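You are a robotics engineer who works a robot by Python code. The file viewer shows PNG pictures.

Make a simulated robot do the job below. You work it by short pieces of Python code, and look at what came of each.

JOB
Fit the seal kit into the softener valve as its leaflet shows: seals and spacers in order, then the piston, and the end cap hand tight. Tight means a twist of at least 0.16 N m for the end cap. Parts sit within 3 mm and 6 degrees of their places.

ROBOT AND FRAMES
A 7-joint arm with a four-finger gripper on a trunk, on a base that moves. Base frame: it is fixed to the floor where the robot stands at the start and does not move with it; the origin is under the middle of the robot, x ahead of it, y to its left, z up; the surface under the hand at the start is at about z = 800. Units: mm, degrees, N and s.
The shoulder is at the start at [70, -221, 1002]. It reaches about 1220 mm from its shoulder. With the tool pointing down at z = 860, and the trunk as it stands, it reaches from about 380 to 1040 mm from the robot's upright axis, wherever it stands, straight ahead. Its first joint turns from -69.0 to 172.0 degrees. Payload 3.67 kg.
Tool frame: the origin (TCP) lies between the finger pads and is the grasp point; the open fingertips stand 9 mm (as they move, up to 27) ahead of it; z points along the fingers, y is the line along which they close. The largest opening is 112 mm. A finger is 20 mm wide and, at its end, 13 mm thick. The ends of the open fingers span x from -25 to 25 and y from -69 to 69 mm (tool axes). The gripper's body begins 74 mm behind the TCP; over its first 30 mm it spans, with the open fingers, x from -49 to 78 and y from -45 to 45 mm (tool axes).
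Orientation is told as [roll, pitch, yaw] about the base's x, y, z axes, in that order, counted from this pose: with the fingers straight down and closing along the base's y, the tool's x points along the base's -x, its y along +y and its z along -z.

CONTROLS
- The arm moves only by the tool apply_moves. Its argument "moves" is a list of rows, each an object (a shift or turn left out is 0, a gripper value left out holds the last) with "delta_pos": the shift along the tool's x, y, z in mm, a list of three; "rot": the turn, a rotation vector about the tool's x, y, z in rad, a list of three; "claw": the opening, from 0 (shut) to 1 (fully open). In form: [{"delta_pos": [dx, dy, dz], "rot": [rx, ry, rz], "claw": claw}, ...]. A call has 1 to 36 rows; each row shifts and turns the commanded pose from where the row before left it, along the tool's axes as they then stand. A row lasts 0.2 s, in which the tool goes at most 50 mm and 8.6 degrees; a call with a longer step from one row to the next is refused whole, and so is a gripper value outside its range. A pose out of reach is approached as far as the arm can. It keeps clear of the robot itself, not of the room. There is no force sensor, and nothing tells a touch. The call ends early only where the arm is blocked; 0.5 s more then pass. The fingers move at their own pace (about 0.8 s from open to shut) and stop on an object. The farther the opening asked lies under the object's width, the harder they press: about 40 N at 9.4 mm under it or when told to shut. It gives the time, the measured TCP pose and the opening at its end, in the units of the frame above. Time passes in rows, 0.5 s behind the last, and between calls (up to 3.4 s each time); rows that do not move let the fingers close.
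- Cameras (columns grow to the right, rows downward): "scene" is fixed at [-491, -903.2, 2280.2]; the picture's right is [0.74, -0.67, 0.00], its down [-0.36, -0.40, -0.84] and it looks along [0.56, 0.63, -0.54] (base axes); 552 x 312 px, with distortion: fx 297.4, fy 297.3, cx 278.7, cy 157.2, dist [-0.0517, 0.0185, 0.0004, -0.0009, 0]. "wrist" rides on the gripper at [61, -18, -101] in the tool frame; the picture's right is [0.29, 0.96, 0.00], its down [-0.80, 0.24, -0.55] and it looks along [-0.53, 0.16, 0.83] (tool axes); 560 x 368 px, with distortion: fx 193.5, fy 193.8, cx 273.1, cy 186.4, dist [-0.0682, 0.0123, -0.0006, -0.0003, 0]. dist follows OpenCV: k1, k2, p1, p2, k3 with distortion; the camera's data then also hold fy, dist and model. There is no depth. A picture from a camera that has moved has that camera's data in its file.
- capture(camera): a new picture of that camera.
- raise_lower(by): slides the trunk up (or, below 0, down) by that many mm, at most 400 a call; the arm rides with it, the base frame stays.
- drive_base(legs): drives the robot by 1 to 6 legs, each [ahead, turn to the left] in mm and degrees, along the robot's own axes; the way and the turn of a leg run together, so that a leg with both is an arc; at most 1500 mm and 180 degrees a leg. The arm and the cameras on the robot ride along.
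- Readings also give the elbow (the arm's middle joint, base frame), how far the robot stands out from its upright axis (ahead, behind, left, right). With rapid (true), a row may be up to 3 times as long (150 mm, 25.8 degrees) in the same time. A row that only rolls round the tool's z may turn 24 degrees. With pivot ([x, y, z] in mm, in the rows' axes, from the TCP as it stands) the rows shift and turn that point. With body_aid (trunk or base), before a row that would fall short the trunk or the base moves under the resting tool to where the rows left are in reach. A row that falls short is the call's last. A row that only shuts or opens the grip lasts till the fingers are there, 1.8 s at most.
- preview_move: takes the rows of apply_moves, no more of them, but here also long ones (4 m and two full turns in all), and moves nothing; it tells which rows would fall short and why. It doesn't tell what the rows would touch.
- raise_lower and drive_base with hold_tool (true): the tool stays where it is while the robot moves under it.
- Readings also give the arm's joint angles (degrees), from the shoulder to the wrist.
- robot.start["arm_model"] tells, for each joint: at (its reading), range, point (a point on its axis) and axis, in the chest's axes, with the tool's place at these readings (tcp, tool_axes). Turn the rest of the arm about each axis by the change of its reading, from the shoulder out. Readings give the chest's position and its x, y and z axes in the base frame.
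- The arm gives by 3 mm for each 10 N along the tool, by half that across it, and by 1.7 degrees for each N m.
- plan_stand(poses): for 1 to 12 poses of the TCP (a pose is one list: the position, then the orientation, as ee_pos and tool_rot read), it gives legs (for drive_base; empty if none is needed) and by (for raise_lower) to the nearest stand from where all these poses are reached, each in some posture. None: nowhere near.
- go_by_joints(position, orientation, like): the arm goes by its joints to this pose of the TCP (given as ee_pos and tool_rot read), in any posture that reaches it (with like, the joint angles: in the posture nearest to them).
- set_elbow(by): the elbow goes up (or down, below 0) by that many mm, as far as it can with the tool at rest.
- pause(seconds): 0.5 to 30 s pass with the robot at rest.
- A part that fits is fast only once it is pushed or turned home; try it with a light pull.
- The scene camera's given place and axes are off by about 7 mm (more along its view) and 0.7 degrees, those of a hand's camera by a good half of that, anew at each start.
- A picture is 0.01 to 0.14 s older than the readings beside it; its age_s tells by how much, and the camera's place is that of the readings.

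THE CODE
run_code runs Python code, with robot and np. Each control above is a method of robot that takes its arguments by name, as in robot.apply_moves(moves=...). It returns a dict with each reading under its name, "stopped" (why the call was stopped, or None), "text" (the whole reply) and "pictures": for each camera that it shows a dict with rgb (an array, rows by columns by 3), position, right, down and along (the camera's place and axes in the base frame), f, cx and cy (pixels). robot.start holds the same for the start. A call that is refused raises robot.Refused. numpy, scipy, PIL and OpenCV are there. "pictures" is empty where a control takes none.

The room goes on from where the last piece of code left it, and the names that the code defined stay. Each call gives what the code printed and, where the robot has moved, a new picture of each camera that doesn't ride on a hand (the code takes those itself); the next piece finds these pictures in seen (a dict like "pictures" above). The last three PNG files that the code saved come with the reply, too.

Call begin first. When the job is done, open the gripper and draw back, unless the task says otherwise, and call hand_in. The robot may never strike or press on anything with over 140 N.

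Request:
begin()

```text
The code runs in /workdir/runs/start0.
time: 0.0
ee_pos: [515.5, 244.2, 1067.0]
tool_rot: [0.0, 0.0, 0.0]
width: 112.1
joint angles: [122.5, 5.6, 90.2, 98.9, 122.4, 88.4, -87.1]
elbow: [511.9, -234.7, 1281.7]
trunk travel left (down, up): [-450.0, 390.0]
robot x, y, heading: [2.3, 0.1, 0.1]
stands out: [607.0, 280.0, 323.0, 308.0]
chest position: [-0.1, 0.6, 1002.6]
chest axes: [[1.0, 0.0, -0.0002], [0.0, 1.0, 0.0001], [0.0002, -0.0001, 1.0]]
at 0 s; pictures: scene
```

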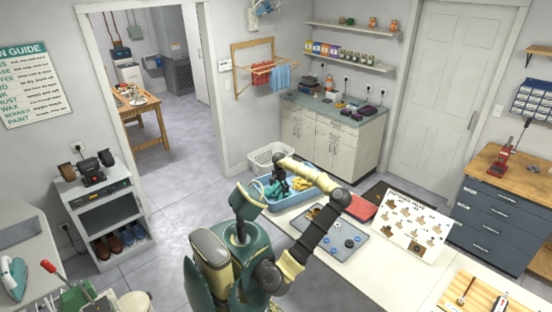

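```python
import numpy as np, cv2
from PIL import Image
print({k:v for k,v in robot.start.items() if k not in('pictures','text')})
r=robot.capture(camera='wrist')
p=r['pictures']['wrist']
print({k:v for k,v in p.items() if k!='rgb'})
def save(p,name,s=2):
    im=Image.fromarray(p['rgb']); im=im.resize((im.width*s,im.height*s),Image.BICUBIC); im.save(name)
save(p,'w.png')
sc=robot.start['pictures']['scene']
Image.fromarray(sc['rgb']).crop((230,130,500,312)).resize((1350,910),Image.BICUBIC).save('s.png')
```

```text
{'stopped': None, 'time': 0.0, 'ee_pos': [515.5, 244.2, 1067.0], 'tool_rot': [0.0, 0.0, 0.0], 'width': 112.1, 'joint angles': [122.5, 5.6, 90.2, 98.9, 122.4, 88.4, -87.1], 'elbow': [511.9, -234.7, 1281.7], 'trunk travel left (down, up)': [-450.0, 390.0], 'robot x, y, heading': [2.3, 0.1, 0.1], 'stands out': [607.0, 280.0, 323.0, 308.0], 'chest position': [-0.1, 0.6, 1002.6], 'chest axes': [[1.0, 0.0, -0.0002], [0.0, 1.0, 0.0001], [0.0002, -0.0001, 1.0]], 'arm_model': {'at': [122.48, 5.64, 90.24, 98.93, 122.43, 88.42, -87.06], 'range': [[-66.0, 170.0], [-23.0, 147.0], [-147.0, 147.0], [2.0, 144.0], [-164.0, 164.0], [-115.0, 115.0], [-172.0, 172.0]], 'point': [[69.8, -136.0, 0.1], [69.8, -221.4, 0.1], [200.8, -236.7, 83.5], [509.3, -236.1, 280.1], [532.3, -80.6, 295.5], [515.8, 245.2, 286.6], [515.8, 245.2, 231.6]], 'axis': [[0.0, -1.0, 0.0001], [0.5371, -0.0001, -0.8435], [0.8394, -0.0983, 0.5345], [-0.5375, -0.004, 0.8433], [-0.0506, 0.9983, -0.0275], [-0.9987, -0.0506, -0.0009], [0.0009, 0.0001, -1.0]], 'slides': [False, False, False, False, False, False, False], 'tcp': [516.0, 245.2, 65.1], 'tool_axes': [[-1.0, 0.0007, -0.0009], [0.0007, 1.0, 0.0001], [0.0009, 0.0001, -1.0]]}}
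{'position': array([ 453.4,  226.2, 1168.5]), 'right': array([-2.871e-01,  9.579e-01,  3.000e-04]), 'down': array([0.7972, 0.2387, 0.5545]), 'along': array([ 0.5311,  0.1595, -0.8322]), 'f': 193.5, 'cx': 273.1, 'cy': 186.4, 'fy': 193.8, 'dist': array([-0.0682,  0.0123, -0.0006, -0.0003,  0.    ]), 'model': 'radial', 'age_s': 0.095}
at 0 s; pictures: w.png, s.png
```

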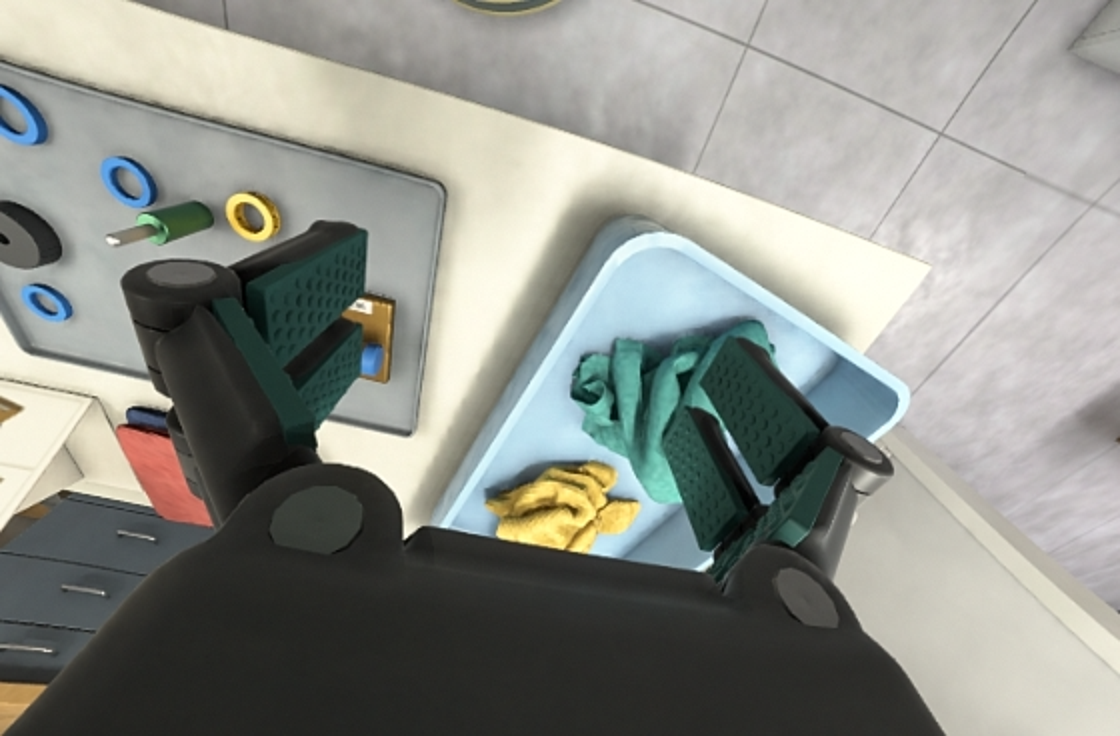

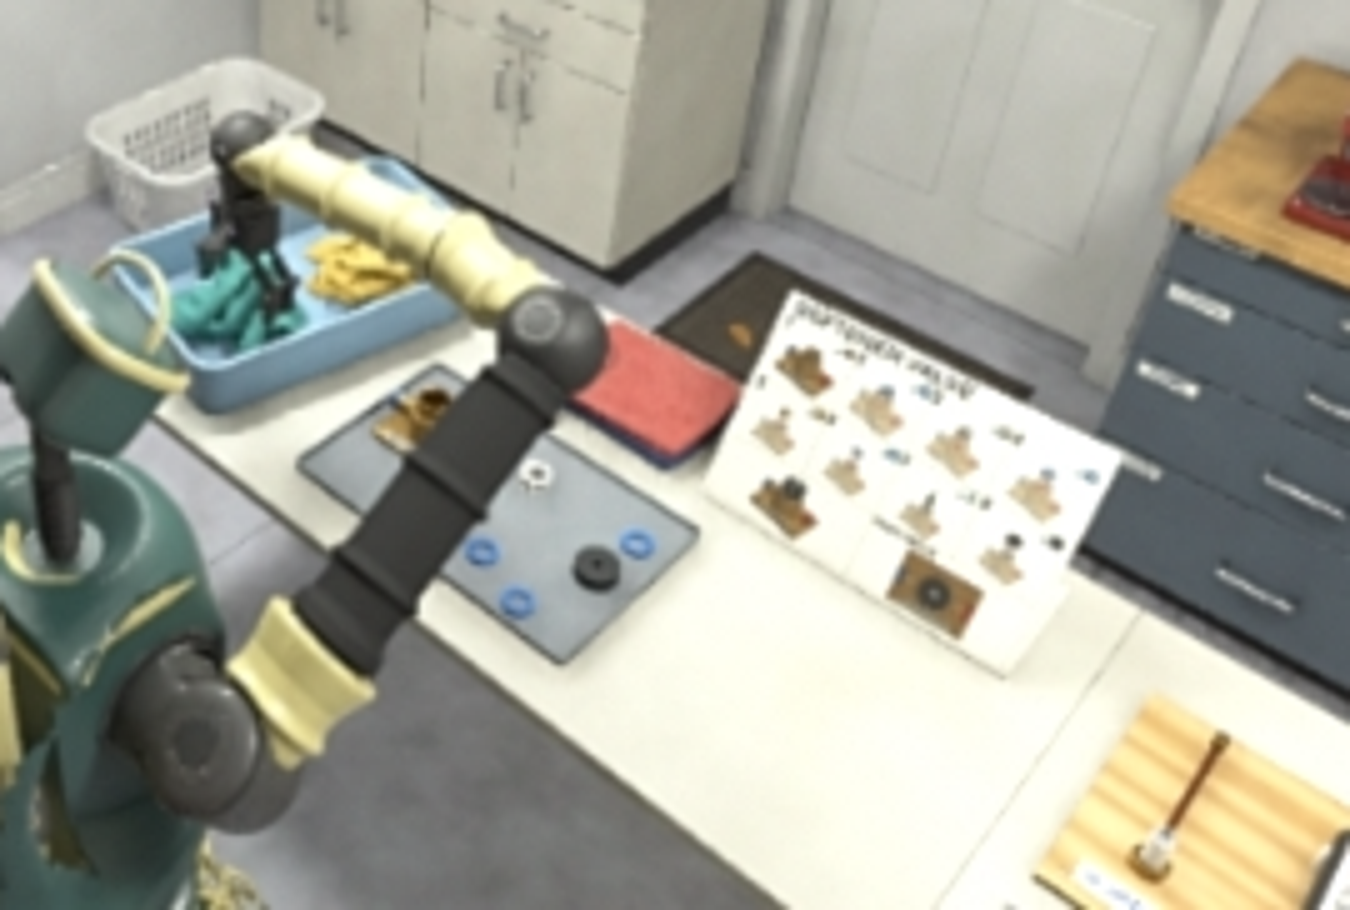

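```python
from scipy.spatial.transform import Rotation as Rot
R0=np.diag([-1.,1,-1])
def RM(rpy): return Rot.from_euler('xyz',rpy,degrees=True).as_matrix()@R0
def RPY(R): return Rot.from_matrix(R@R0.T).as_euler('xyz',degrees=True)
def Kof(p): return np.array([[p['f'],0,p['cx']],[0,p.get('fy',p['f']),p['cy']],[0,0,1.]])
def Rc(p):
    M=np.array([p['right'],p['down'],p['along']]).T
    U,_,Vt=np.linalg.svd(M); return U@Vt
def ray(p,u,v):
    n=cv2.undistortPointsIter(np.array([[[u,v]]],float),Kof(p),np.array(p['dist'],float),None,None,(cv2.TERM_CRITERIA_COUNT|cv2.TERM_CRITERIA_EPS,50,1e-9))[0,0]
    d=Rc(p)@np.array([n[0],n[1],1]); return d/np.linalg.norm(d)
def onz(p,u,v,z):
    d=ray(p,u,v); o=np.array(p['position']); return o+d*(z-o[2])/d[2]
def proj(p,P):
    P=np.atleast_2d(P).astype(float); c=(P-np.array(p['position']))@Rc(p)
    uv,_=cv2.projectPoints(c,np.zeros(3),np.zeros(3),Kof(p),np.array(p['dist'],float)); return uv[:,0]
for n,(u,v) in dict(tray1=(298,465),tray2=(437,365),tray3=(700,530),tray4=(562,662),valve=(415,425),leafBL=(705,490),leafBR=(1005,675),cap=(597,568),white=(537,475)).items():
    print(n,onz(sc,230+u/5,130+v/5,800).round())
for n,(u,v) in dict(tray1=(445,185),tray2=(413,435),yel=(252,216),blue=(128,181),blue2=(47,302),pist=(200,215)).items():
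    print(n,onz(p,u/2,v/2,800).round())
```

```text
tray1 [552. 147. 800.]
tray2 [849. 158. 800.]
tray3 [ 863. -294.  800.]
tray4 [ 561. -302.  800.]
valve [730.  93. 800.]
leafBL [ 929. -258.  800.]
leafBR [ 937. -675.  800.]
cap [ 710. -242.  800.]
white [782. -86. 800.]
tray1 [525. 155. 800.]
tray2 [831. 159. 800.]
yel [599. -17. 800.]
blue [ 597. -130.  800.]
blue2 [ 757. -259.  800.]
pist [611. -67. 800.]
at 0 s; pictures: none, as the robot has not moved
```

```python
S={'pos':np.array(robot.start['ee_pos']),'R':RM(robot.start['tool_rot']),'last':robot.start}
def upd(r):
    S['pos']=np.array(r['ee_pos']);S['R']=RM(r['tool_rot']);S['last']=r
    return r
def rows_to(p0,Ra,p1,Rb,step=40,astep=7.5,n=None):
    rv=Rot.from_matrix(Ra.T@Rb).as_rotvec()
    if n is None: n=max(1,int(np.ceil(np.linalg.norm(p1-p0)/step)),int(np.ceil(np.degrees(np.linalg.norm(rv))/astep)))
    rows=[];R=Ra.copy()
    for i in range(n):
        rows.append({'delta_pos':(R.T@((p1-p0)/n)).tolist(),'rot':(rv/n).tolist()})
        R=R@Rot.from_rotvec(rv/n).as_matrix()
    return rows
def st(r=None):
    r=r or S['last']
    print('t',r['time'],'pos',r['ee_pos'],'rot',r['tool_rot'],'w',r['width'],'q',r['joint angles'],'elbow',r['elbow'],'stopped',r['stopped'])
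def mv(pos,rpy=None,claw=None,step=40,astep=7.5,R=None,quiet=False,**kw):
    pos=np.array(pos,float)
    if R is None: R=S['R'] if rpy is None else RM(rpy)
    rows=rows_to(S['pos'],S['R'],pos,R,step,astep)
    if claw is not None: rows[0]['claw']=claw
    for i in range(0,len(rows),36):
        r=upd(robot.apply_moves(moves=rows[i:i+36],**kw))
        if r['stopped']: break
    if not quiet: st(r)
    return r
PICS={}
def cap(name=None,s=2,rot=False):
    r=robot.capture(camera='wrist'); p=r['pictures']['wrist']
    p['ee']=S['pos'].copy();p['R']=S['R'].copy()
    if name:
        PICS[name]=p
        im=Image.fromarray(p['rgb']); im=im.resize((im.width*s,im.height*s),Image.BICUBIC)
        if rot: im=im.rotate(180)
        im.save(name+'.png')
    return p
r=mv([680,-60,1067],[0,0,0])
print(r['text']); print(r['pictures'].keys())
p=cap('o1')
```

```text
t 2.5 pos [679.5, -61.3, 1067.6] rot [0.1, 0.0, 0.0] w 112.1 q [118.7, 34.4, 85.4, 101.0, 115.5, 96.9, -112.7] elbow [463.5, -486.6, 1212.4] stopped None
time: 2.5
ee_pos: [679.5, -61.3, 1067.6]
tool_rot: [0.1, 0.0, 0.0]
width: 112.1
joint angles: [118.7, 34.4, 85.4, 101.0, 115.5, 96.9, -112.7]
elbow: [463.5, -486.6, 1212.4]
joints allow a turn about the tool's z of: [320.0, -60.0]
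trunk travel left (down, up): [-450.0, 390.0]
robot x, y, heading: [2.3, 0.1, 0.1]
stands out: [736.0, 280.0, 300.0, 566.0]
chest position: [-0.2, 0.5, 1002.6]
chest axes: [[1.0, 0.0001, -0.0001], [-0.0001, 1.0, 0.0002], [0.0001, -0.0002, 1.0]]
dict_keys([])
at 2 s; pictures: scene, o1.png
```

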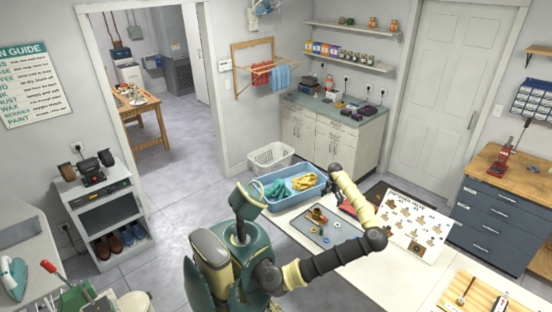

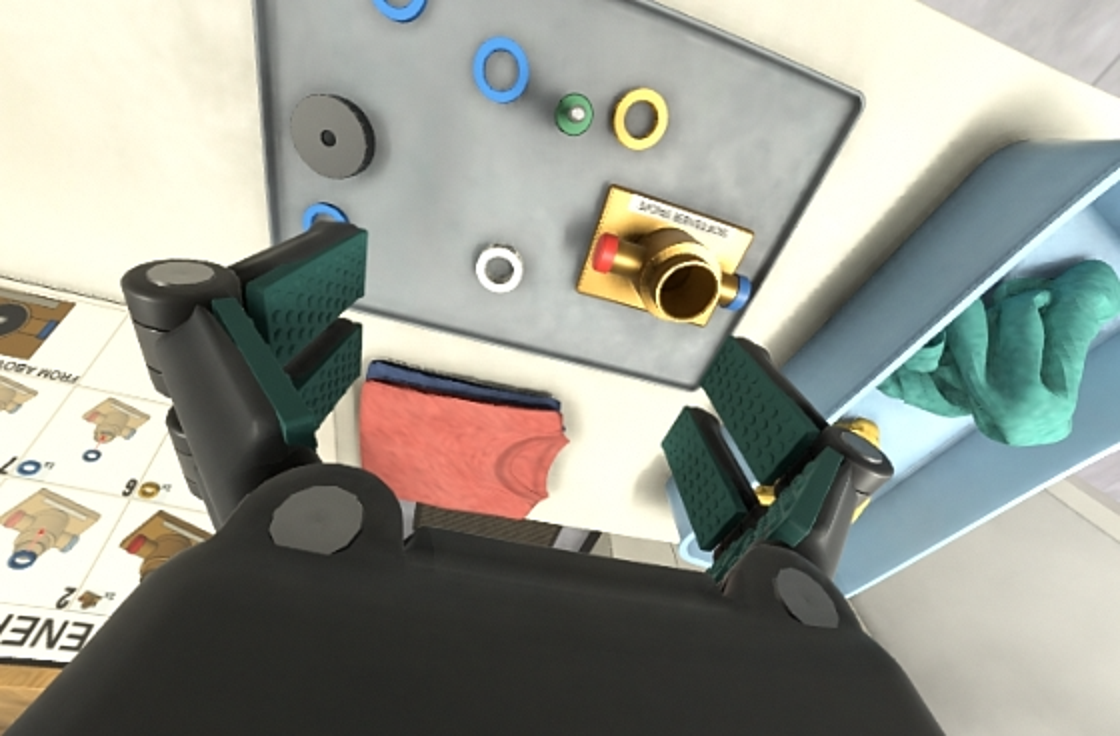

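```python
r=mv([810,-450,1080],[0,-30,0])
p=cap('l1',rot=True)
```

```text
t 5.8 pos [810.5, -447.2, 1080.2] rot [-0.2, -29.7, 0.0] w 112.1 q [118.2, 63.8, 83.2, 96.3, 88.3, 82.2, -147.4] elbow [304.2, -669.9, 1122.6] stopped None
at 6 s; pictures: scene, l1.png
```

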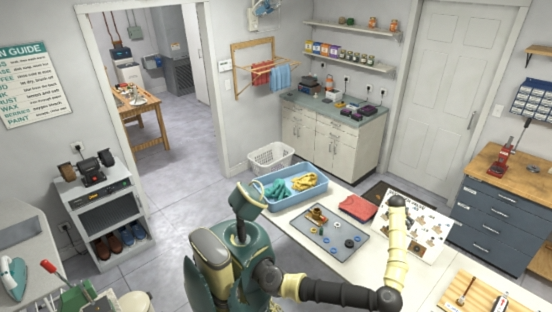

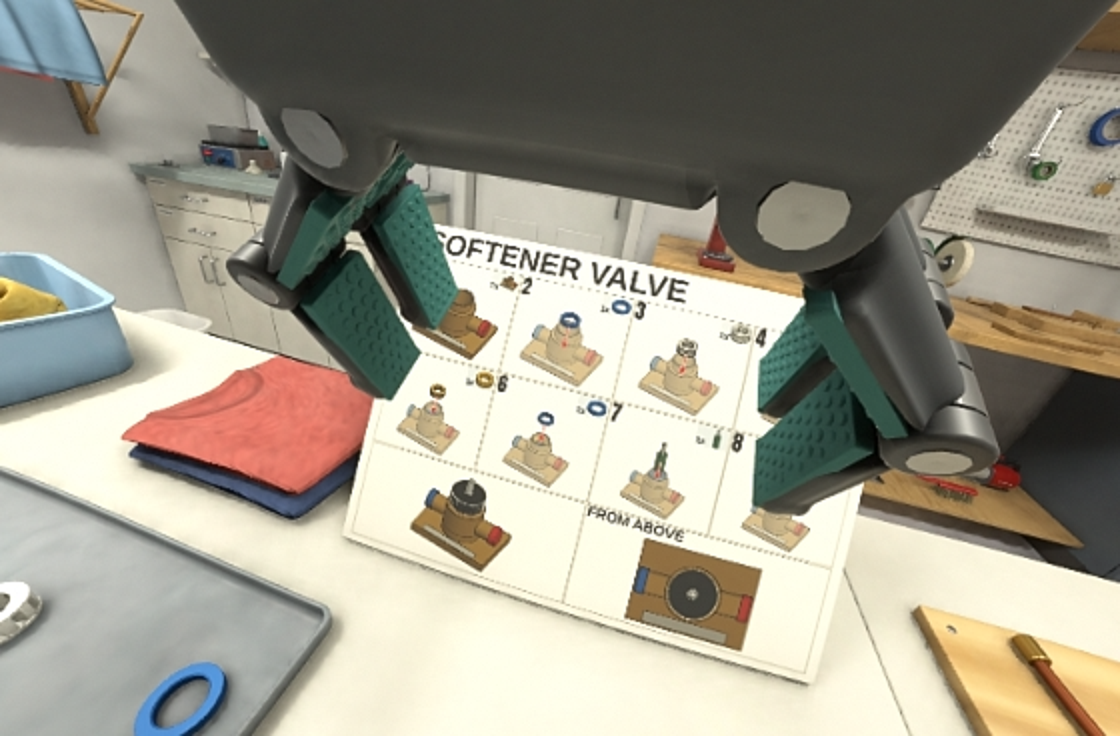

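```python
def tri(obs):
    A=np.zeros((3,3));b=np.zeros(3)
    for p,u,v in obs:
        d=ray(p,u,v);M=np.eye(3)-np.outer(d,d);A+=M;b+=M@np.array(p['position'])
    X=np.linalg.solve(A,b)
    return X,[np.round(proj(p,X)[0]-[u,v],1) for p,u,v in obs]
l1=PICS['l1']
def un(u,v): return (1119-u+0.5)/2-0.5,(735-v+0.5)/2-0.5
print(onz(l1,*un(345,537),800),onz(l1,*un(810,683),800))
s2=lambda u,v:(230+(u+.5)/5-.5,130+(v+.5)/5-.5)
print(tri([(l1,*un(345,537)),(sc,*s2(705,490))]))
print(tri([(l1,*un(810,683)),(sc,*s2(1005,675))]))
print(tri([(l1,*un(622,307)),(sc,*s2(930,393))]))
print(tri([(l1,*un(693,594)),(sc,*s2(933,593))]))
print(tri([(l1,*un(688,292)),(sc,*s2(970,390))]))
```

```text
[ 892.37761856 -246.29191317  800.        ] [ 904.58555686 -667.96233654  800.        ]
(array([ 854.46068728, -290.50636225,  874.66142368]), [array([1.1, 2.5]), array([0.2, 0.6])])
(array([ 911.11290022, -670.14196072,  811.36175768]), [array([-3.5,  7.2]), array([-1.7,  1.2])])
(array([1083.95935158, -442.20901554, 1010.90656584]), [array([-1.1, -0.8]), array([-0.3, -0.3])])
(array([ 928.61953688, -561.67895754,  849.76222911]), [array([-3.3,  5.6]), array([-1.4,  1. ])])
(array([1076.72961718, -493.77829082, 1046.01359177]), [array([1.7, 1.9]), array([0.4, 0.7])])
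at 6 s; pictures: none, as the robot has not moved
```

```python
CAMP=np.array([61,-18,-101.])
p=PICS['o1']; RCT=p['R'].T@Rc(p); print(RCT, p['R'].T@(p['position']-p['ee']))
def lookpos(T,R,dist,uv=(273,110)):
    d=RCT@np.array([(uv[0]-273.1)/193.5,(uv[1]-186.4)/193.8,1]);d/=np.linalg.norm(d)
    return np.array(T)-R@(CAMP+d*dist)
R=RM([0,-42,0])
for i,y in enumerate([-350,-460,-570]):
    P=lookpos([1012,y,950],R,205,(273,120)); print(P, (P-[900,0,800])@np.array([-0.79,0,0.61]))
    mv(P,R=R); cap('l%d'%(i+2),rot=True)
```

```text
[[ 2.86930456e-01 -7.97641466e-01 -5.30508253e-01]
 [ 9.57951263e-01  2.38601635e-01  1.59369499e-01]
 [-5.39583753e-04 -5.53929013e-01  8.32563725e-01]] [  61.4         -18.12404303 -100.83178598]
[ 955.15516267 -346.95696842 1029.70326246] 96.54641159166238
t 7.2 pos [956.1, -348.1, 1033.7] rot [0.1, -42.1, -0.4] w 112.1 q [109.6, 50.9, 82.5, 87.7, 75.5, 64.8, -138.8] elbow [408.7, -603.8, 1120.2] stopped None
[ 955.15516267 -456.95696842 1029.70326246] 96.54641159166238
t 8.2 pos [955.8, -455.8, 1027.5] rot [0.1, -42.3, 0.4] w 112.1 q [109.6, 56.8, 82.2, 83.3, 80.1, 62.0, -150.6] elbow [368.5, -638.2, 1103.2] stopped None
[ 955.15516267 -566.95696842 1029.70326246] 96.54641159166238
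t 9.3 pos [955.7, -567.1, 1028.7] rot [-0.1, -42.2, 0.0] w 112.1 q [108.8, 60.6, 83.4, 75.9, 84.7, 61.0, -162.6] elbow [344.5, -659.4, 1089.1] stopped None
at 9 s; pictures: scene, l2.png, l3.png, l4.png
```

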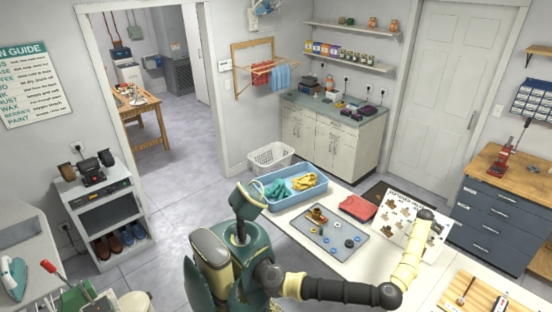

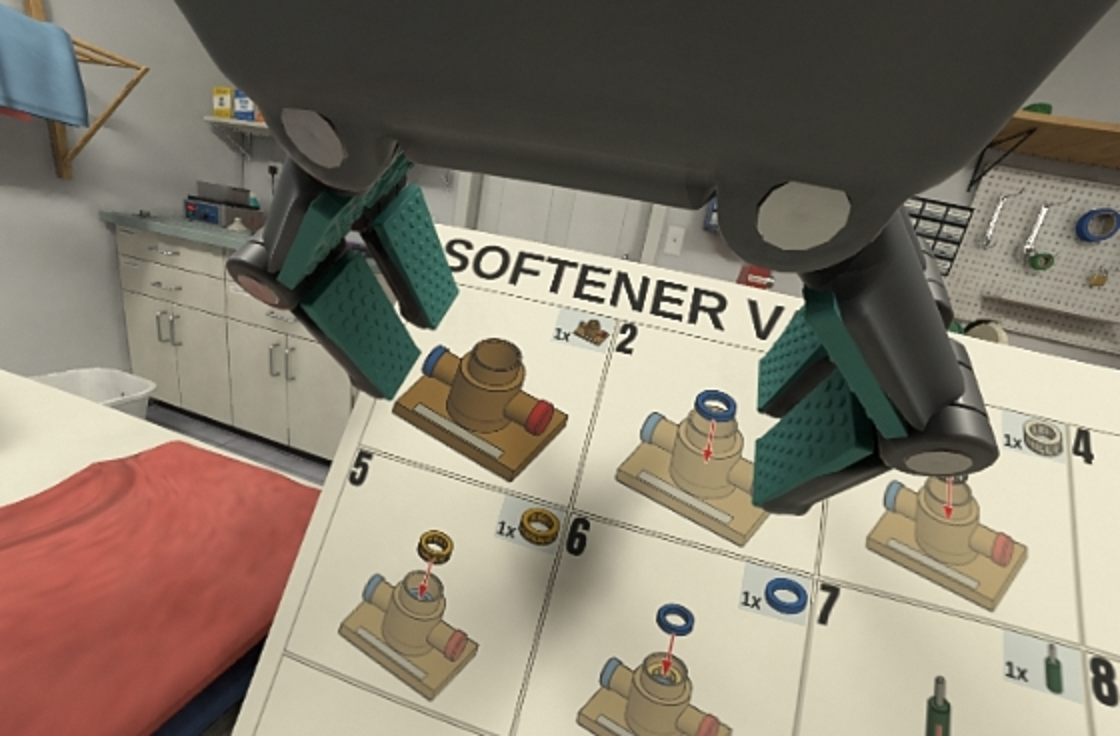

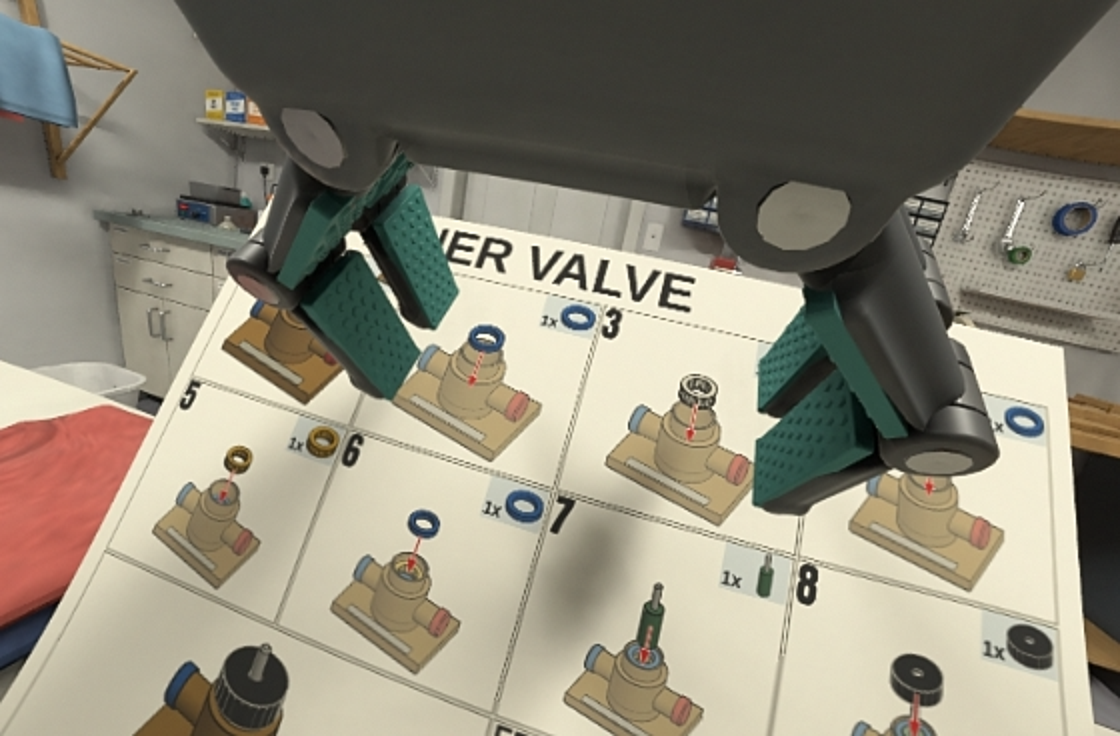

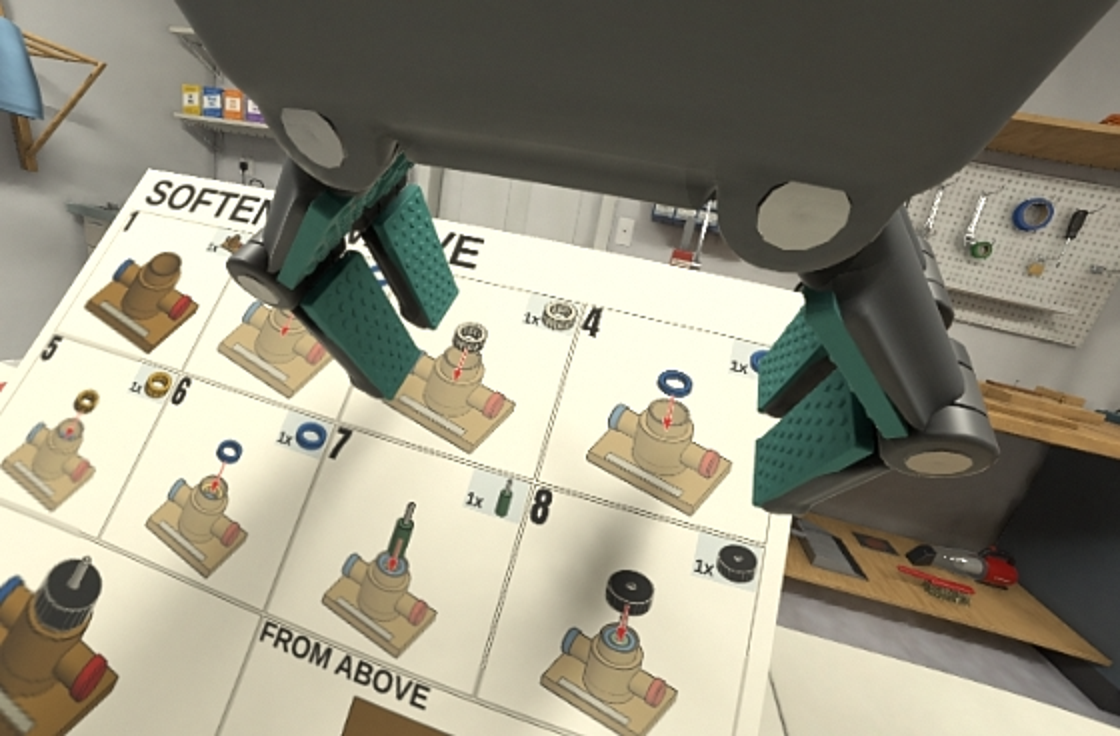

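```python
mv([840,-480,1090],[0,-25,0])
mv([690,-200,1000],[0,0,0]); cap('o2')
mv([690,-60,1000],[0,0,0]); cap('o3')
mv([760,70,1000],[0,0,0]); cap('o4')
```

```text
t 11.3 pos [838.9, -479.4, 1091.0] rot [0.1, -24.8, -0.2] w 112.1 q [117.7, 60.3, 83.6, 86.5, 91.7, 86.2, -153.9] elbow [327.6, -655.4, 1133.9] stopped None
t 14.2 pos [689.4, -201.5, 1000.3] rot [-0.2, 0.2, 0.4] w 112.1 q [115.9, 48.2, 81.7, 106.4, 109.5, 96.2, -122.3] elbow [410.9, -584.2, 1162.0] stopped None
t 15.4 pos [691.0, -60.0, 999.7] rot [-0.2, -0.1, -0.1] w 112.1 q [115.3, 34.7, 82.7, 103.2, 111.6, 92.6, -112.2] elbow [477.1, -486.6, 1189.0] stopped None
t 16.6 pos [760.2, 68.6, 1000.2] rot [0.0, 0.1, -0.2] w 112.1 q [112.5, 18.9, 83.2, 86.0, 111.2, 92.2, -113.6] elbow [535.3, -355.0, 1188.6] stopped None
at 17 s; pictures: scene, o2.png, o3.png, o4.png
```

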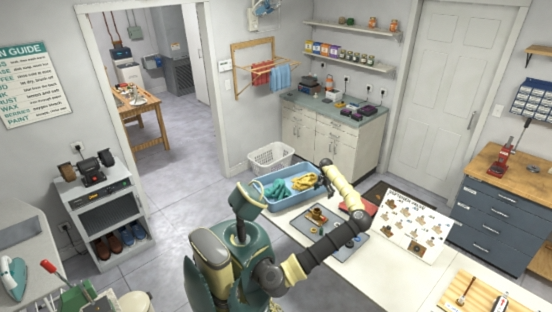

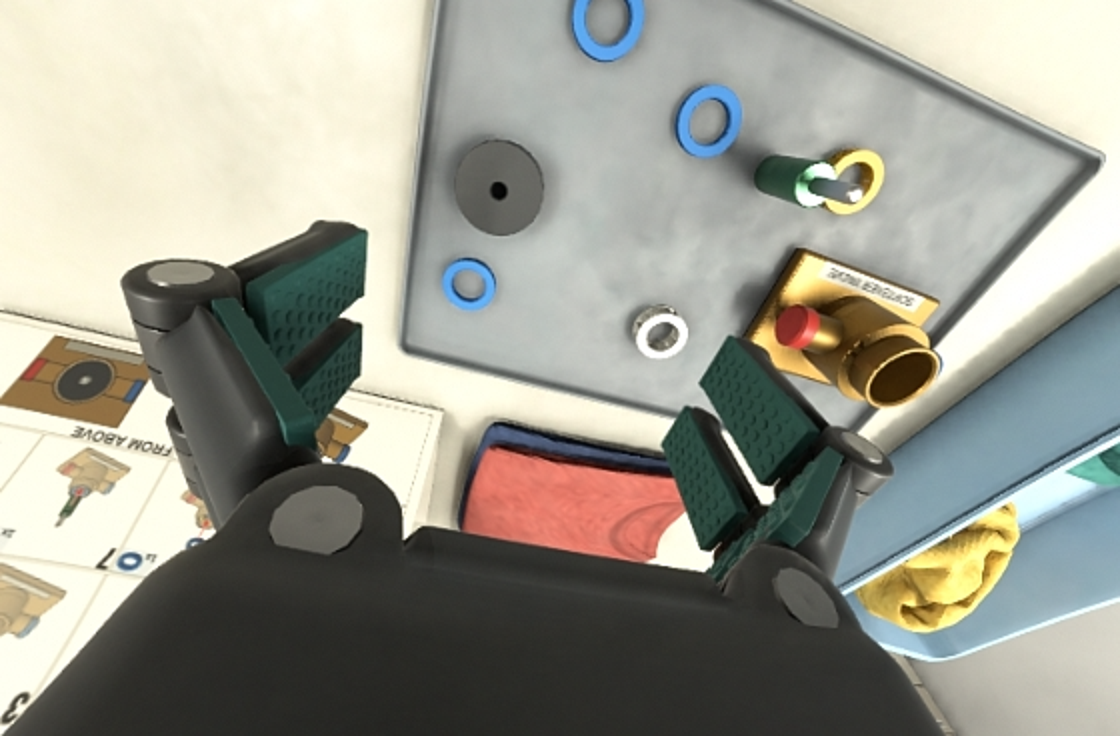

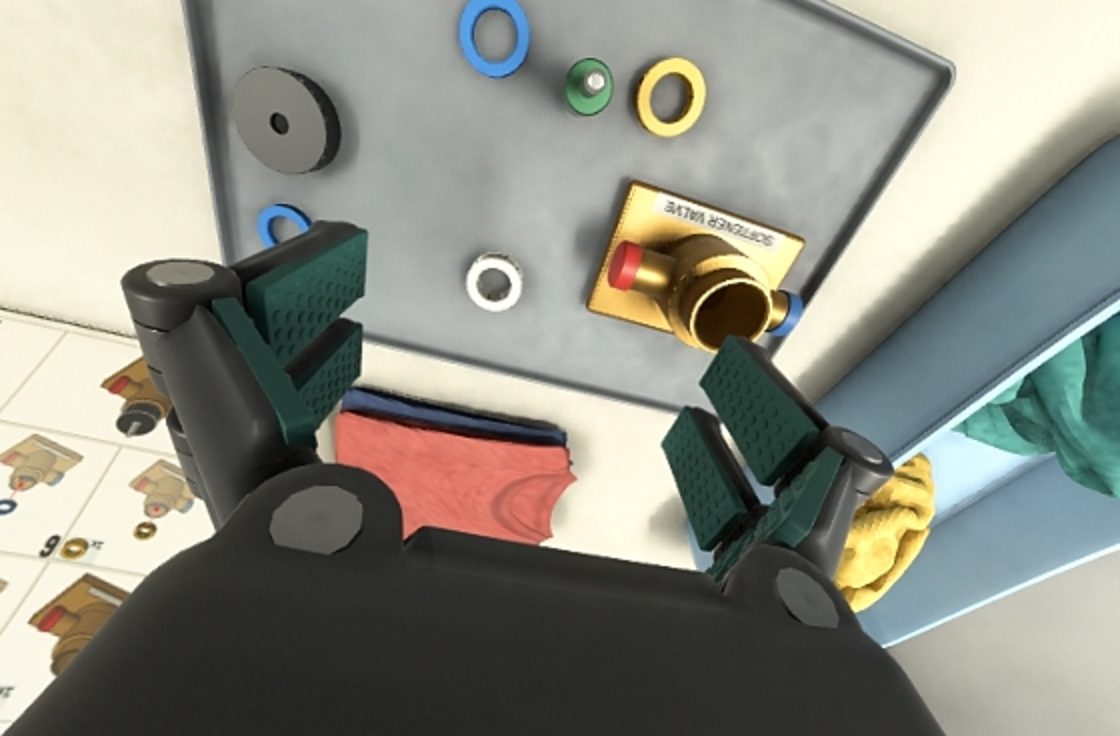

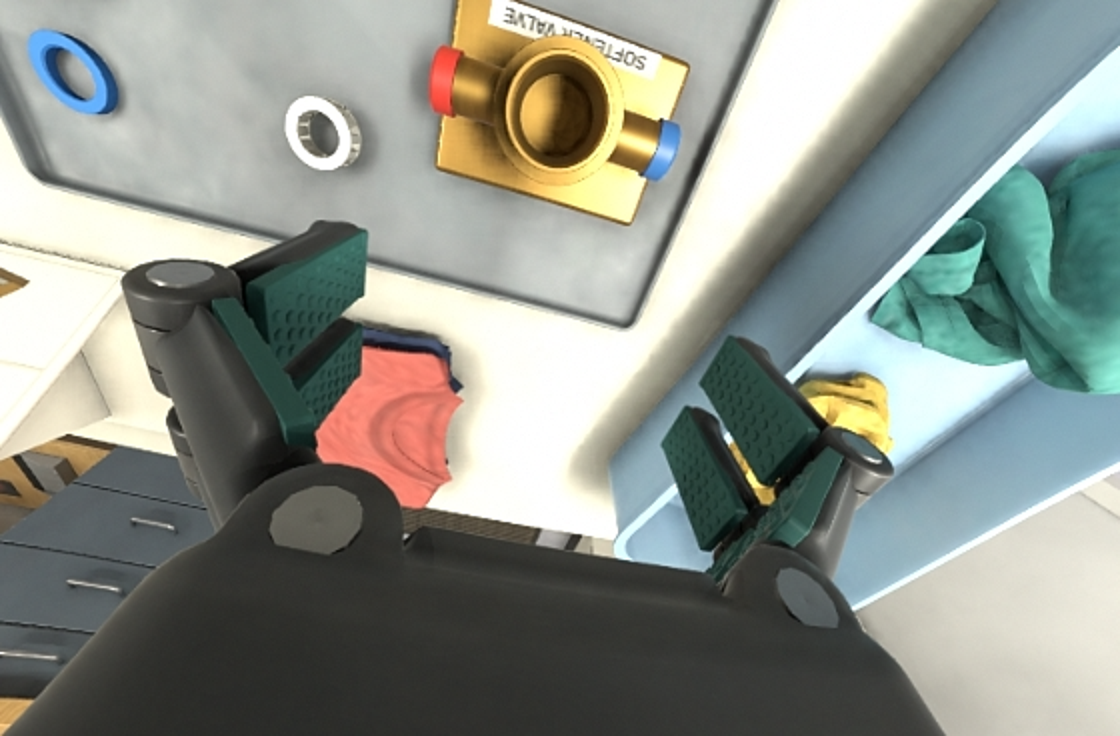

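```python
def h(n,u,v): return (PICS[n],(u+.5)/2-.5,(v+.5)/2-.5)
pts=dict(
 blueA=[h('o1',501,69),h('o2',709,120),h('o3',494,36)],
 blueC=[h('o2',469,284),h('o4',70,71)],
 white=[h('o1',497,269),h('o2',661,335),h('o3',494,284),h('o4',318,133)],
 yellow=[h('o1',641,118),h('o3',671,96)],
 cap=[h('o1',328,137),h('o2',499,190),h('o3',279,123)],
 rod=[h('o1',577,114),h('o2',855,194),h('o3',595,81)],
 mouth=[h('o1',687,291),h('o2',903,376),h('o4',560,110)],
 baseC1=[h('o1',612,185),h('o2',801,249),h('o3',634,180)],
 baseC2=[h('o1',753,232),h('o2',940,302),h('o3',805,238),h('o4',688,62)],
 tray=[h('o1',864,97),h('o2',1104,158),h('o3',955,69)])
for k,v in pts.items():
    X,e=tri(v);print(k,X.round(1),e)
print(onz(*h('o2',608,20),810))
```

```text
blueA [ 594.6 -121.1  811.4] [array([0.2, 0.4]), array([-0.4,  0.7]), array([-0.1, -1.4])]
blueC [ 749.6 -246.7  812. ] [array([ 0., -0.]), array([-0. ,  0.1])]
white [742.3 -87.4 822.1] [array([0.9, 0.4]), array([-0.3,  0.3]), array([-0.7, -0.6]), array([-0.2, -0.2])]
yellow [594.2 -10.3 822.1] [array([0.1, 0.3]), array([-0.2, -0.3])]
cap [ 673.8 -239.2  827.2] [array([0.2, 0.4]), array([-0.1,  0.2]), array([-0.2, -0.8])]
rod [608.4 -62.5 897. ] [array([ 0.4, -0.2]), array([-0.5,  0.7]), array([-0.3, -0.7])]
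mouth [691.3  55.1 892.9] [array([ 0.7, -0.1]), array([-1. ,  0.5]), array([-0.2, -0.9])]
baseC1 [645.8 -11.8 812.6] [array([ 0.5, -0. ]), array([0. , 0.1]), array([-0.7, -0.1])]
baseC2 [643.1 120.9 822.2] [array([0.7, 0.4]), array([-0.5, -0.2]), array([-0.7,  0.4]), array([ 0.3, -1.2])]
tray [524.7 151.5 817.9] [array([ 0.7, -0. ]), array([-0.4,  0.6]), array([-0.7, -0.6])]
[ 566.21532889 -201.85970322  810.        ]
at 17 s; pictures: none, as the robot has not moved
```

```python
def RY(yaw,tx=0,ty=0):
    # yaw about base z, then tilts about tool x / y (deg)
    return RM([0,0,yaw])@Rot.from_rotvec(np.radians([tx,ty,0])).as_matrix()
T=[670,-60,820]
views=[(0,0,25),(0,20,10),(0,-20,10),(-45,0,15),(-90,0,15),(-90,0,-10),(-135,0,15),(-180,0,15),(-180,0,-10)]
for i,(yw,tx,ty) in enumerate(views):
    R=RY(yw,tx,ty); P=lookpos(T,R,300,(273,105)); print(P.round(),RPY(R).round())
```

```text
[758. -58. 993.] [ 0. 25.  0.]
[710.   7. 997.] [-20.  10.  -2.]
[ 710. -124.  999.] [20. 10.  2.]
[ 711.  -99. 1005.] [ -0.  15. -45.]
[ 672. -117. 1005.] [  0.  15. -90.]
[ 672.  -33. 1012.] [  0. -10. -90.]
[ 631. -101. 1005.] [   0.   15. -135.]
[ 613.  -62. 1005.] [   0.   15. -180.]
[ 697.  -62. 1012.] [   0.  -10. -180.]
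at 17 s; pictures: none, as the robot has not moved
```

```python
for i,(yw,tx,ty) in enumerate(views):
    R=RY(yw,tx,ty); P=lookpos(T,R,300,(273,105))
    r=mv(P,R=R); upd(robot.pause(seconds=0.6)); st(); PICS['c%d'%i]=cap()
    if r['stopped']: break
def sheet(names,fn,cols=3):
    ims=[PICS[n]['rgb'] for n in names]
    while len(ims)%cols: ims.append(ims[0]*0)
    Image.fromarray(np.vstack([np.hstack(ims[i:i+cols]) for i in range(0,len(ims),cols)])).save(fn)
sheet(['c%d'%i for i in range(9)],'sh.png')
```

```text
t 17.8 pos [758.7, -56.6, 993.0] rot [0.5, 24.6, 0.1] w 112.1 q [111.1, 25.3, 78.1, 78.6, 129.2, 105.9, -125.5] elbow [525.9, -413.4, 1173.6] stopped None
t 18.4 pos [759.8, -56.4, 992.5] rot [0.4, 24.6, 0.1] w 112.1 q [111.2, 25.2, 78.0, 78.5, 129.1, 106.1, -125.5] elbow [523.6, -410.5, 1170.2] stopped None
t 19.7 pos [708.7, 7.7, 997.0] rot [-20.3, 9.8, -1.7] w 112.1 q [123.7, 15.1, 66.1, 88.4, 123.3, 101.5, -117.2] elbow [502.0, -325.0, 1274.4] stopped None
t 20.3 pos [709.0, 7.5, 996.8] rot [-20.2, 10.1, -1.6] w 112.1 q [123.6, 15.2, 66.1, 88.4, 123.3, 101.5, -117.2] elbow [502.0, -325.0, 1274.4] stopped None
t 22.0 pos [708.0, -124.7, 999.5] rot [20.0, 9.7, 1.8] w 112.1 q [118.0, 44.0, 74.5, 99.0, 130.2, 81.8, -128.7] elbow [426.5, -558.6, 1179.9] stopped None
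t 22.6 pos [709.3, -123.8, 998.7] rot [20.1, 9.6, 1.7] w 112.1 q [118.0, 44.1, 74.5, 98.9, 130.2, 81.8, -128.8] elbow [427.9, -556.0, 1179.1] stopped None
t 24.3 pos [710.8, -98.8, 1005.8] rot [-0.1, 15.2, -45.2] w 112.1 q [125.6, 36.3, 64.8, 96.6, 132.9, 83.2, -83.7] elbow [435.7, -503.5, 1243.3] stopped None
t 24.9 pos [711.2, -98.6, 1005.6] rot [0.0, 15.4, -45.1] w 112.1 q [125.6, 36.3, 64.9, 96.5, 133.0, 83.2, -83.8] elbow [435.7, -503.5, 1243.3] stopped None
t 26.6 pos [671.9, -118.2, 1005.4] rot [0.0, 15.0, -89.8] w 112.1 q [136.5, 41.2, 55.3, 108.9, 131.0, 68.0, -38.6] elbow [369.7, -540.2, 1286.8] stopped None
t 27.2 pos [671.9, -118.1, 1005.5] rot [0.0, 15.0, -89.7] w 112.1 q [136.5, 41.2, 55.3, 108.9, 131.0, 68.0, -38.7] elbow [369.7, -540.2, 1286.8] stopped None
t 28.5 pos [672.0, -32.7, 1011.5] rot [0.3, -10.2, -90.3] w 112.1 q [139.3, 20.3, 53.3, 102.7, 128.3, 79.4, -29.1] elbow [411.7, -375.7, 1362.8] stopped None
t 29.1 pos [671.3, -31.3, 1011.0] rot [0.3, -10.1, -90.3] w 112.1 q [139.3, 20.4, 53.3, 102.8, 128.3, 79.3, -29.2] elbow [411.7, -375.7, 1362.8] stopped None
t 30.9 pos [633.5, -104.3, 1005.2] rot [-0.1, 15.1, -135.1] w 112.1 q [150.8, 35.3, 42.6, 119.2, 128.0, 53.8, 11.7] elbow [307.3, -499.3, 1370.2] stopped None
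t 31.5 pos [632.2, -103.2, 1005.5] rot [0.0, 15.0, -135.0] w 112.1 q [150.8, 35.2, 42.6, 119.1, 128.0, 54.0, 11.6] elbow [307.3, -499.3, 1370.2] stopped None
t 33.1 pos [611.6, -61.2, 1005.7] rot [-0.1, 15.0, 179.7] w 112.1 q [158.7, 19.6, 36.7, 121.2, 130.5, 48.7, 61.1] elbow [277.4, -374.9, 1454.9] stopped None
t 33.7 pos [611.8, -61.3, 1005.5] rot [-0.1, 14.9, 179.8] w 112.1 q [158.7, 19.7, 36.7, 121.2, 130.5, 48.7, 60.9] elbow [277.4, -374.9, 1454.9] stopped None
t 35.5 pos [698.8, -61.9, 1011.2] rot [-0.1, -10.1, -179.9] w 112.1 q [141.8, 19.4, 42.1, 96.2, 146.6, 75.9, 43.1] elbow [398.1, -371.5, 1381.4] stopped None
t 36.1 pos [698.3, -61.9, 1011.4] rot [-0.1, -10.0, -179.9] w 112.1 q [141.8, 19.4, 42.1, 96.2, 146.6, 75.9, 43.1] elbow [398.1, -371.5, 1381.4] stopped None
at 36 s; pictures: scene, sh.png
```

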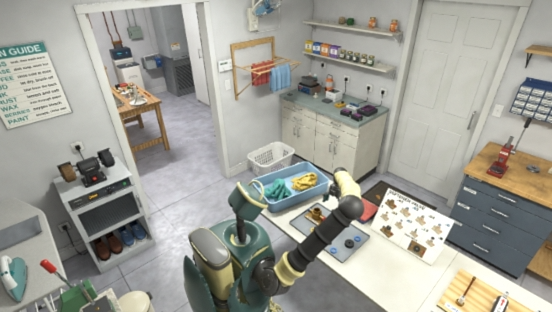

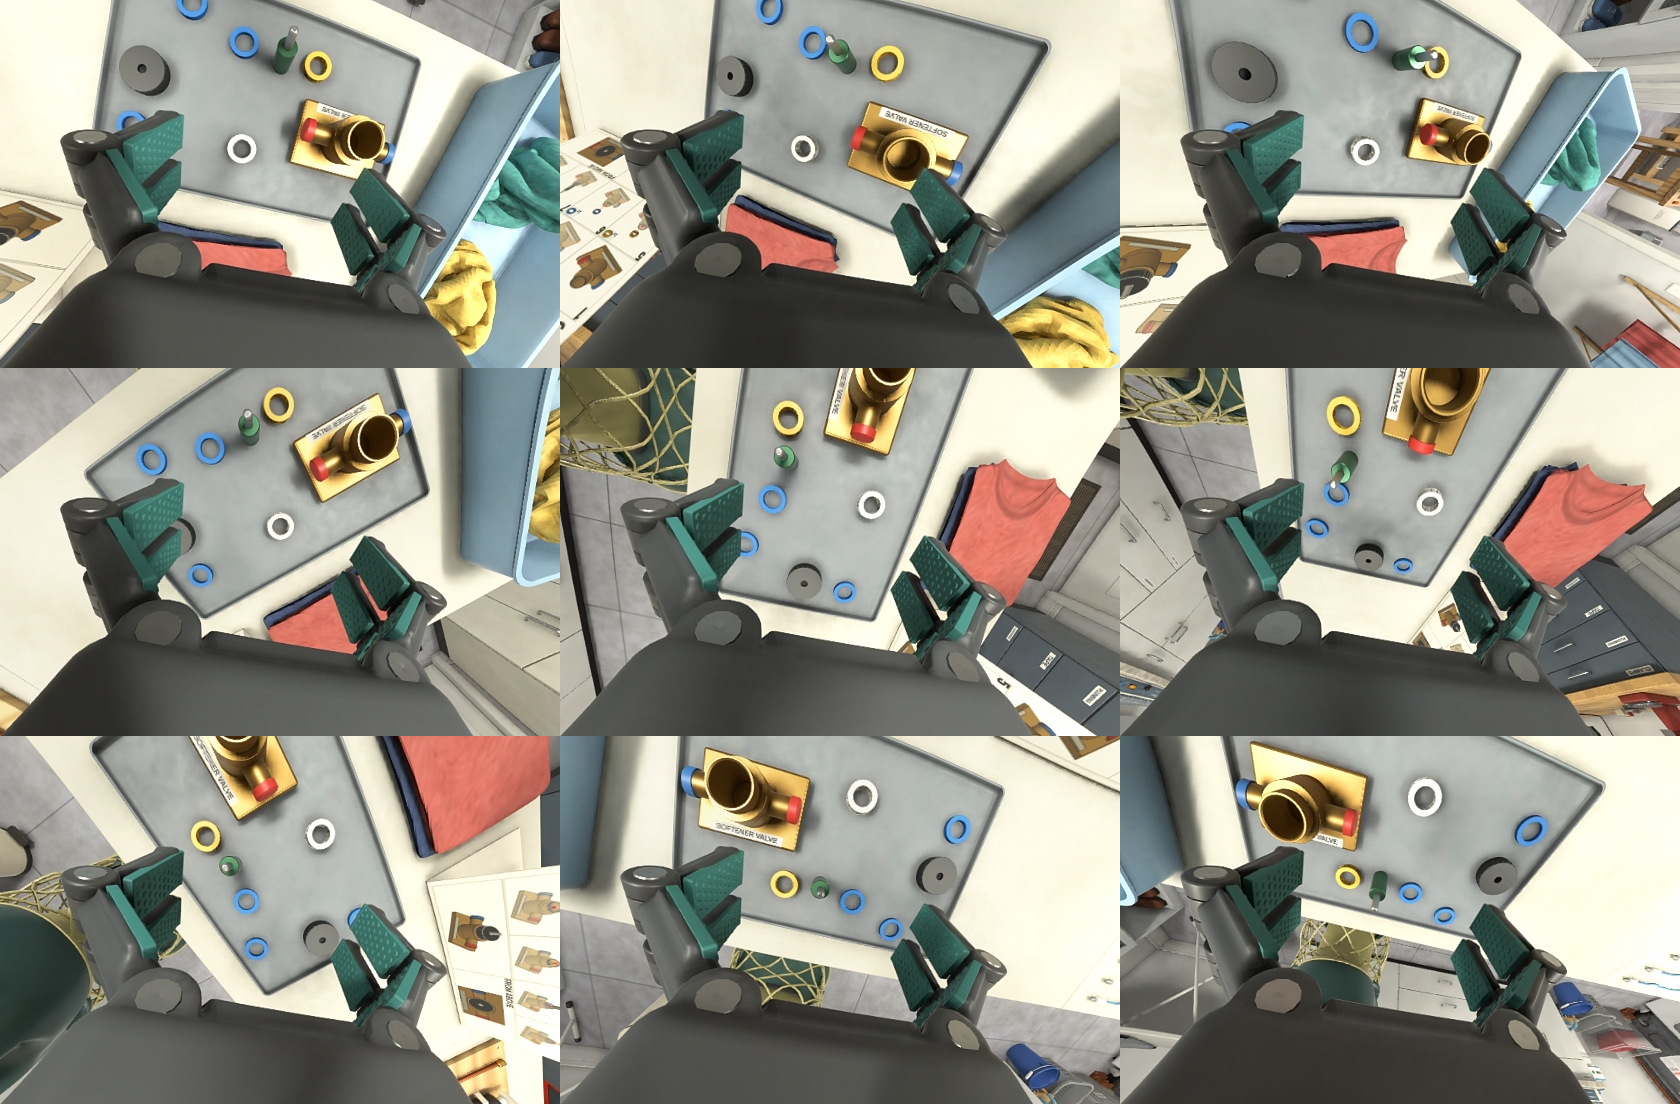

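```python
from scipy.optimize import least_squares
from scipy import ndimage as ndi
HE=np.zeros(6)  # correction: translation (tool axes), rotvec (tool axes)
def toolpose(p):
    # tool pose implied by the picture's own camera data
    Rt=Rc(p)@RCT0.T; return np.array(p['position'])-Rt@CAMP0, Rt
Ms=[p['R'].T@Rc(p) for p in PICS.values()]
RCT0=Rot.from_matrix(np.array(Ms)).mean().as_matrix()
Ts=np.array([p['R'].T@(p['position']-p['ee']) for p in PICS.values()]); CAMP0=np.median(Ts,0)
print(Ts.round(2)); print([np.degrees(Rot.from_matrix(RCT0.T@M).magnitude()).round(2) for M in Ms])
def cam(p,he=None,dp=None):
    he=HE if he is None else he
    t,Rt=toolpose(p)
    if dp is not None: t=t+dp[:3]; Rt=Rot.from_rotvec(dp[3:]).as_matrix()@Rt
    R=Rt@Rot.from_rotvec(he[3:]).as_matrix()@RCT0
    q=dict(p); q['position']=t+Rt@(CAMP0+he[:3]); q['right'],q['down'],q['along']=R.T
    return q
def rect(p,c,z,half=35,res=0.25):
    n=int(2*half/res); g=(np.arange(n)-(n-1)/2)*res
    # picture as seen from above: right = -y, up = +x
    X,Y=np.meshgrid(c[0]-g,c[1]-g,indexing='ij')
    uv=proj(p,np.c_[X.ravel(),Y.ravel(),np.full(X.size,z)]).astype(np.float32)
    im=cv2.remap(p['rgb'],uv[:,0].reshape(n,n),uv[:,1].reshape(n,n),cv2.INTER_CUBIC,borderValue=(255,0,255))
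    return im,X,Y
OBJ=dict(bA=[594.6,-121.1,809],bB=[566,-202,809],bC=[749.6,-246.7,809],yel=[594.2,-10.3,814],wh=[742.3,-87.4,822],cap=[673.8,-239.2,827],mouth=[691.3,55.1,893])
names=['o1','o2','o3','o4']+['c%d'%i for i in range(9)]
rowsim=[]
for k,c in OBJ.items():
    rowsim.append(np.hstack([rect(cam(PICS[n]),c,c[2],36,0.6)[0] for n in names]))
Image.fromarray(np.vstack(rowsim)).save('sh.png')
```

```text
[[  61.4   -18.12 -100.83]
 [  60.66  -19.05  -99.46]
 [  63.05  -18.62 -100.4 ]
 [  61.71  -18.74  -99.72]
 [  62.95  -18.38 -102.94]
 [  61.78  -18.03 -102.12]
 [  61.19  -17.57 -103.25]
 [  61.81  -18.02 -101.29]
 [  62.4   -18.07 -100.79]
 [  63.17  -17.33 -101.45]
 [  62.15  -19.24 -101.47]
 [  61.24  -19.29 -101.58]
 [  62.05  -17.62 -101.4 ]
 [  60.37  -18.28 -100.85]
 [  61.67  -18.74 -102.02]
 [  62.33  -19.   -101.87]
 [  62.29  -18.04 -101.22]]
[np.float64(0.08), np.float64(0.12), np.float64(0.23), np.float64(0.13), np.float64(0.08), np.float64(0.04), np.float64(0.08), np.float64(0.06), np.float64(0.1), np.float64(0.17), np.float64(0.07), np.float64(0.13), np.float64(0.1), np.float64(0.15), np.float64(0.05), np.float64(0.17), np.float64(0.03)]
at 36 s; pictures: sh.png
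```

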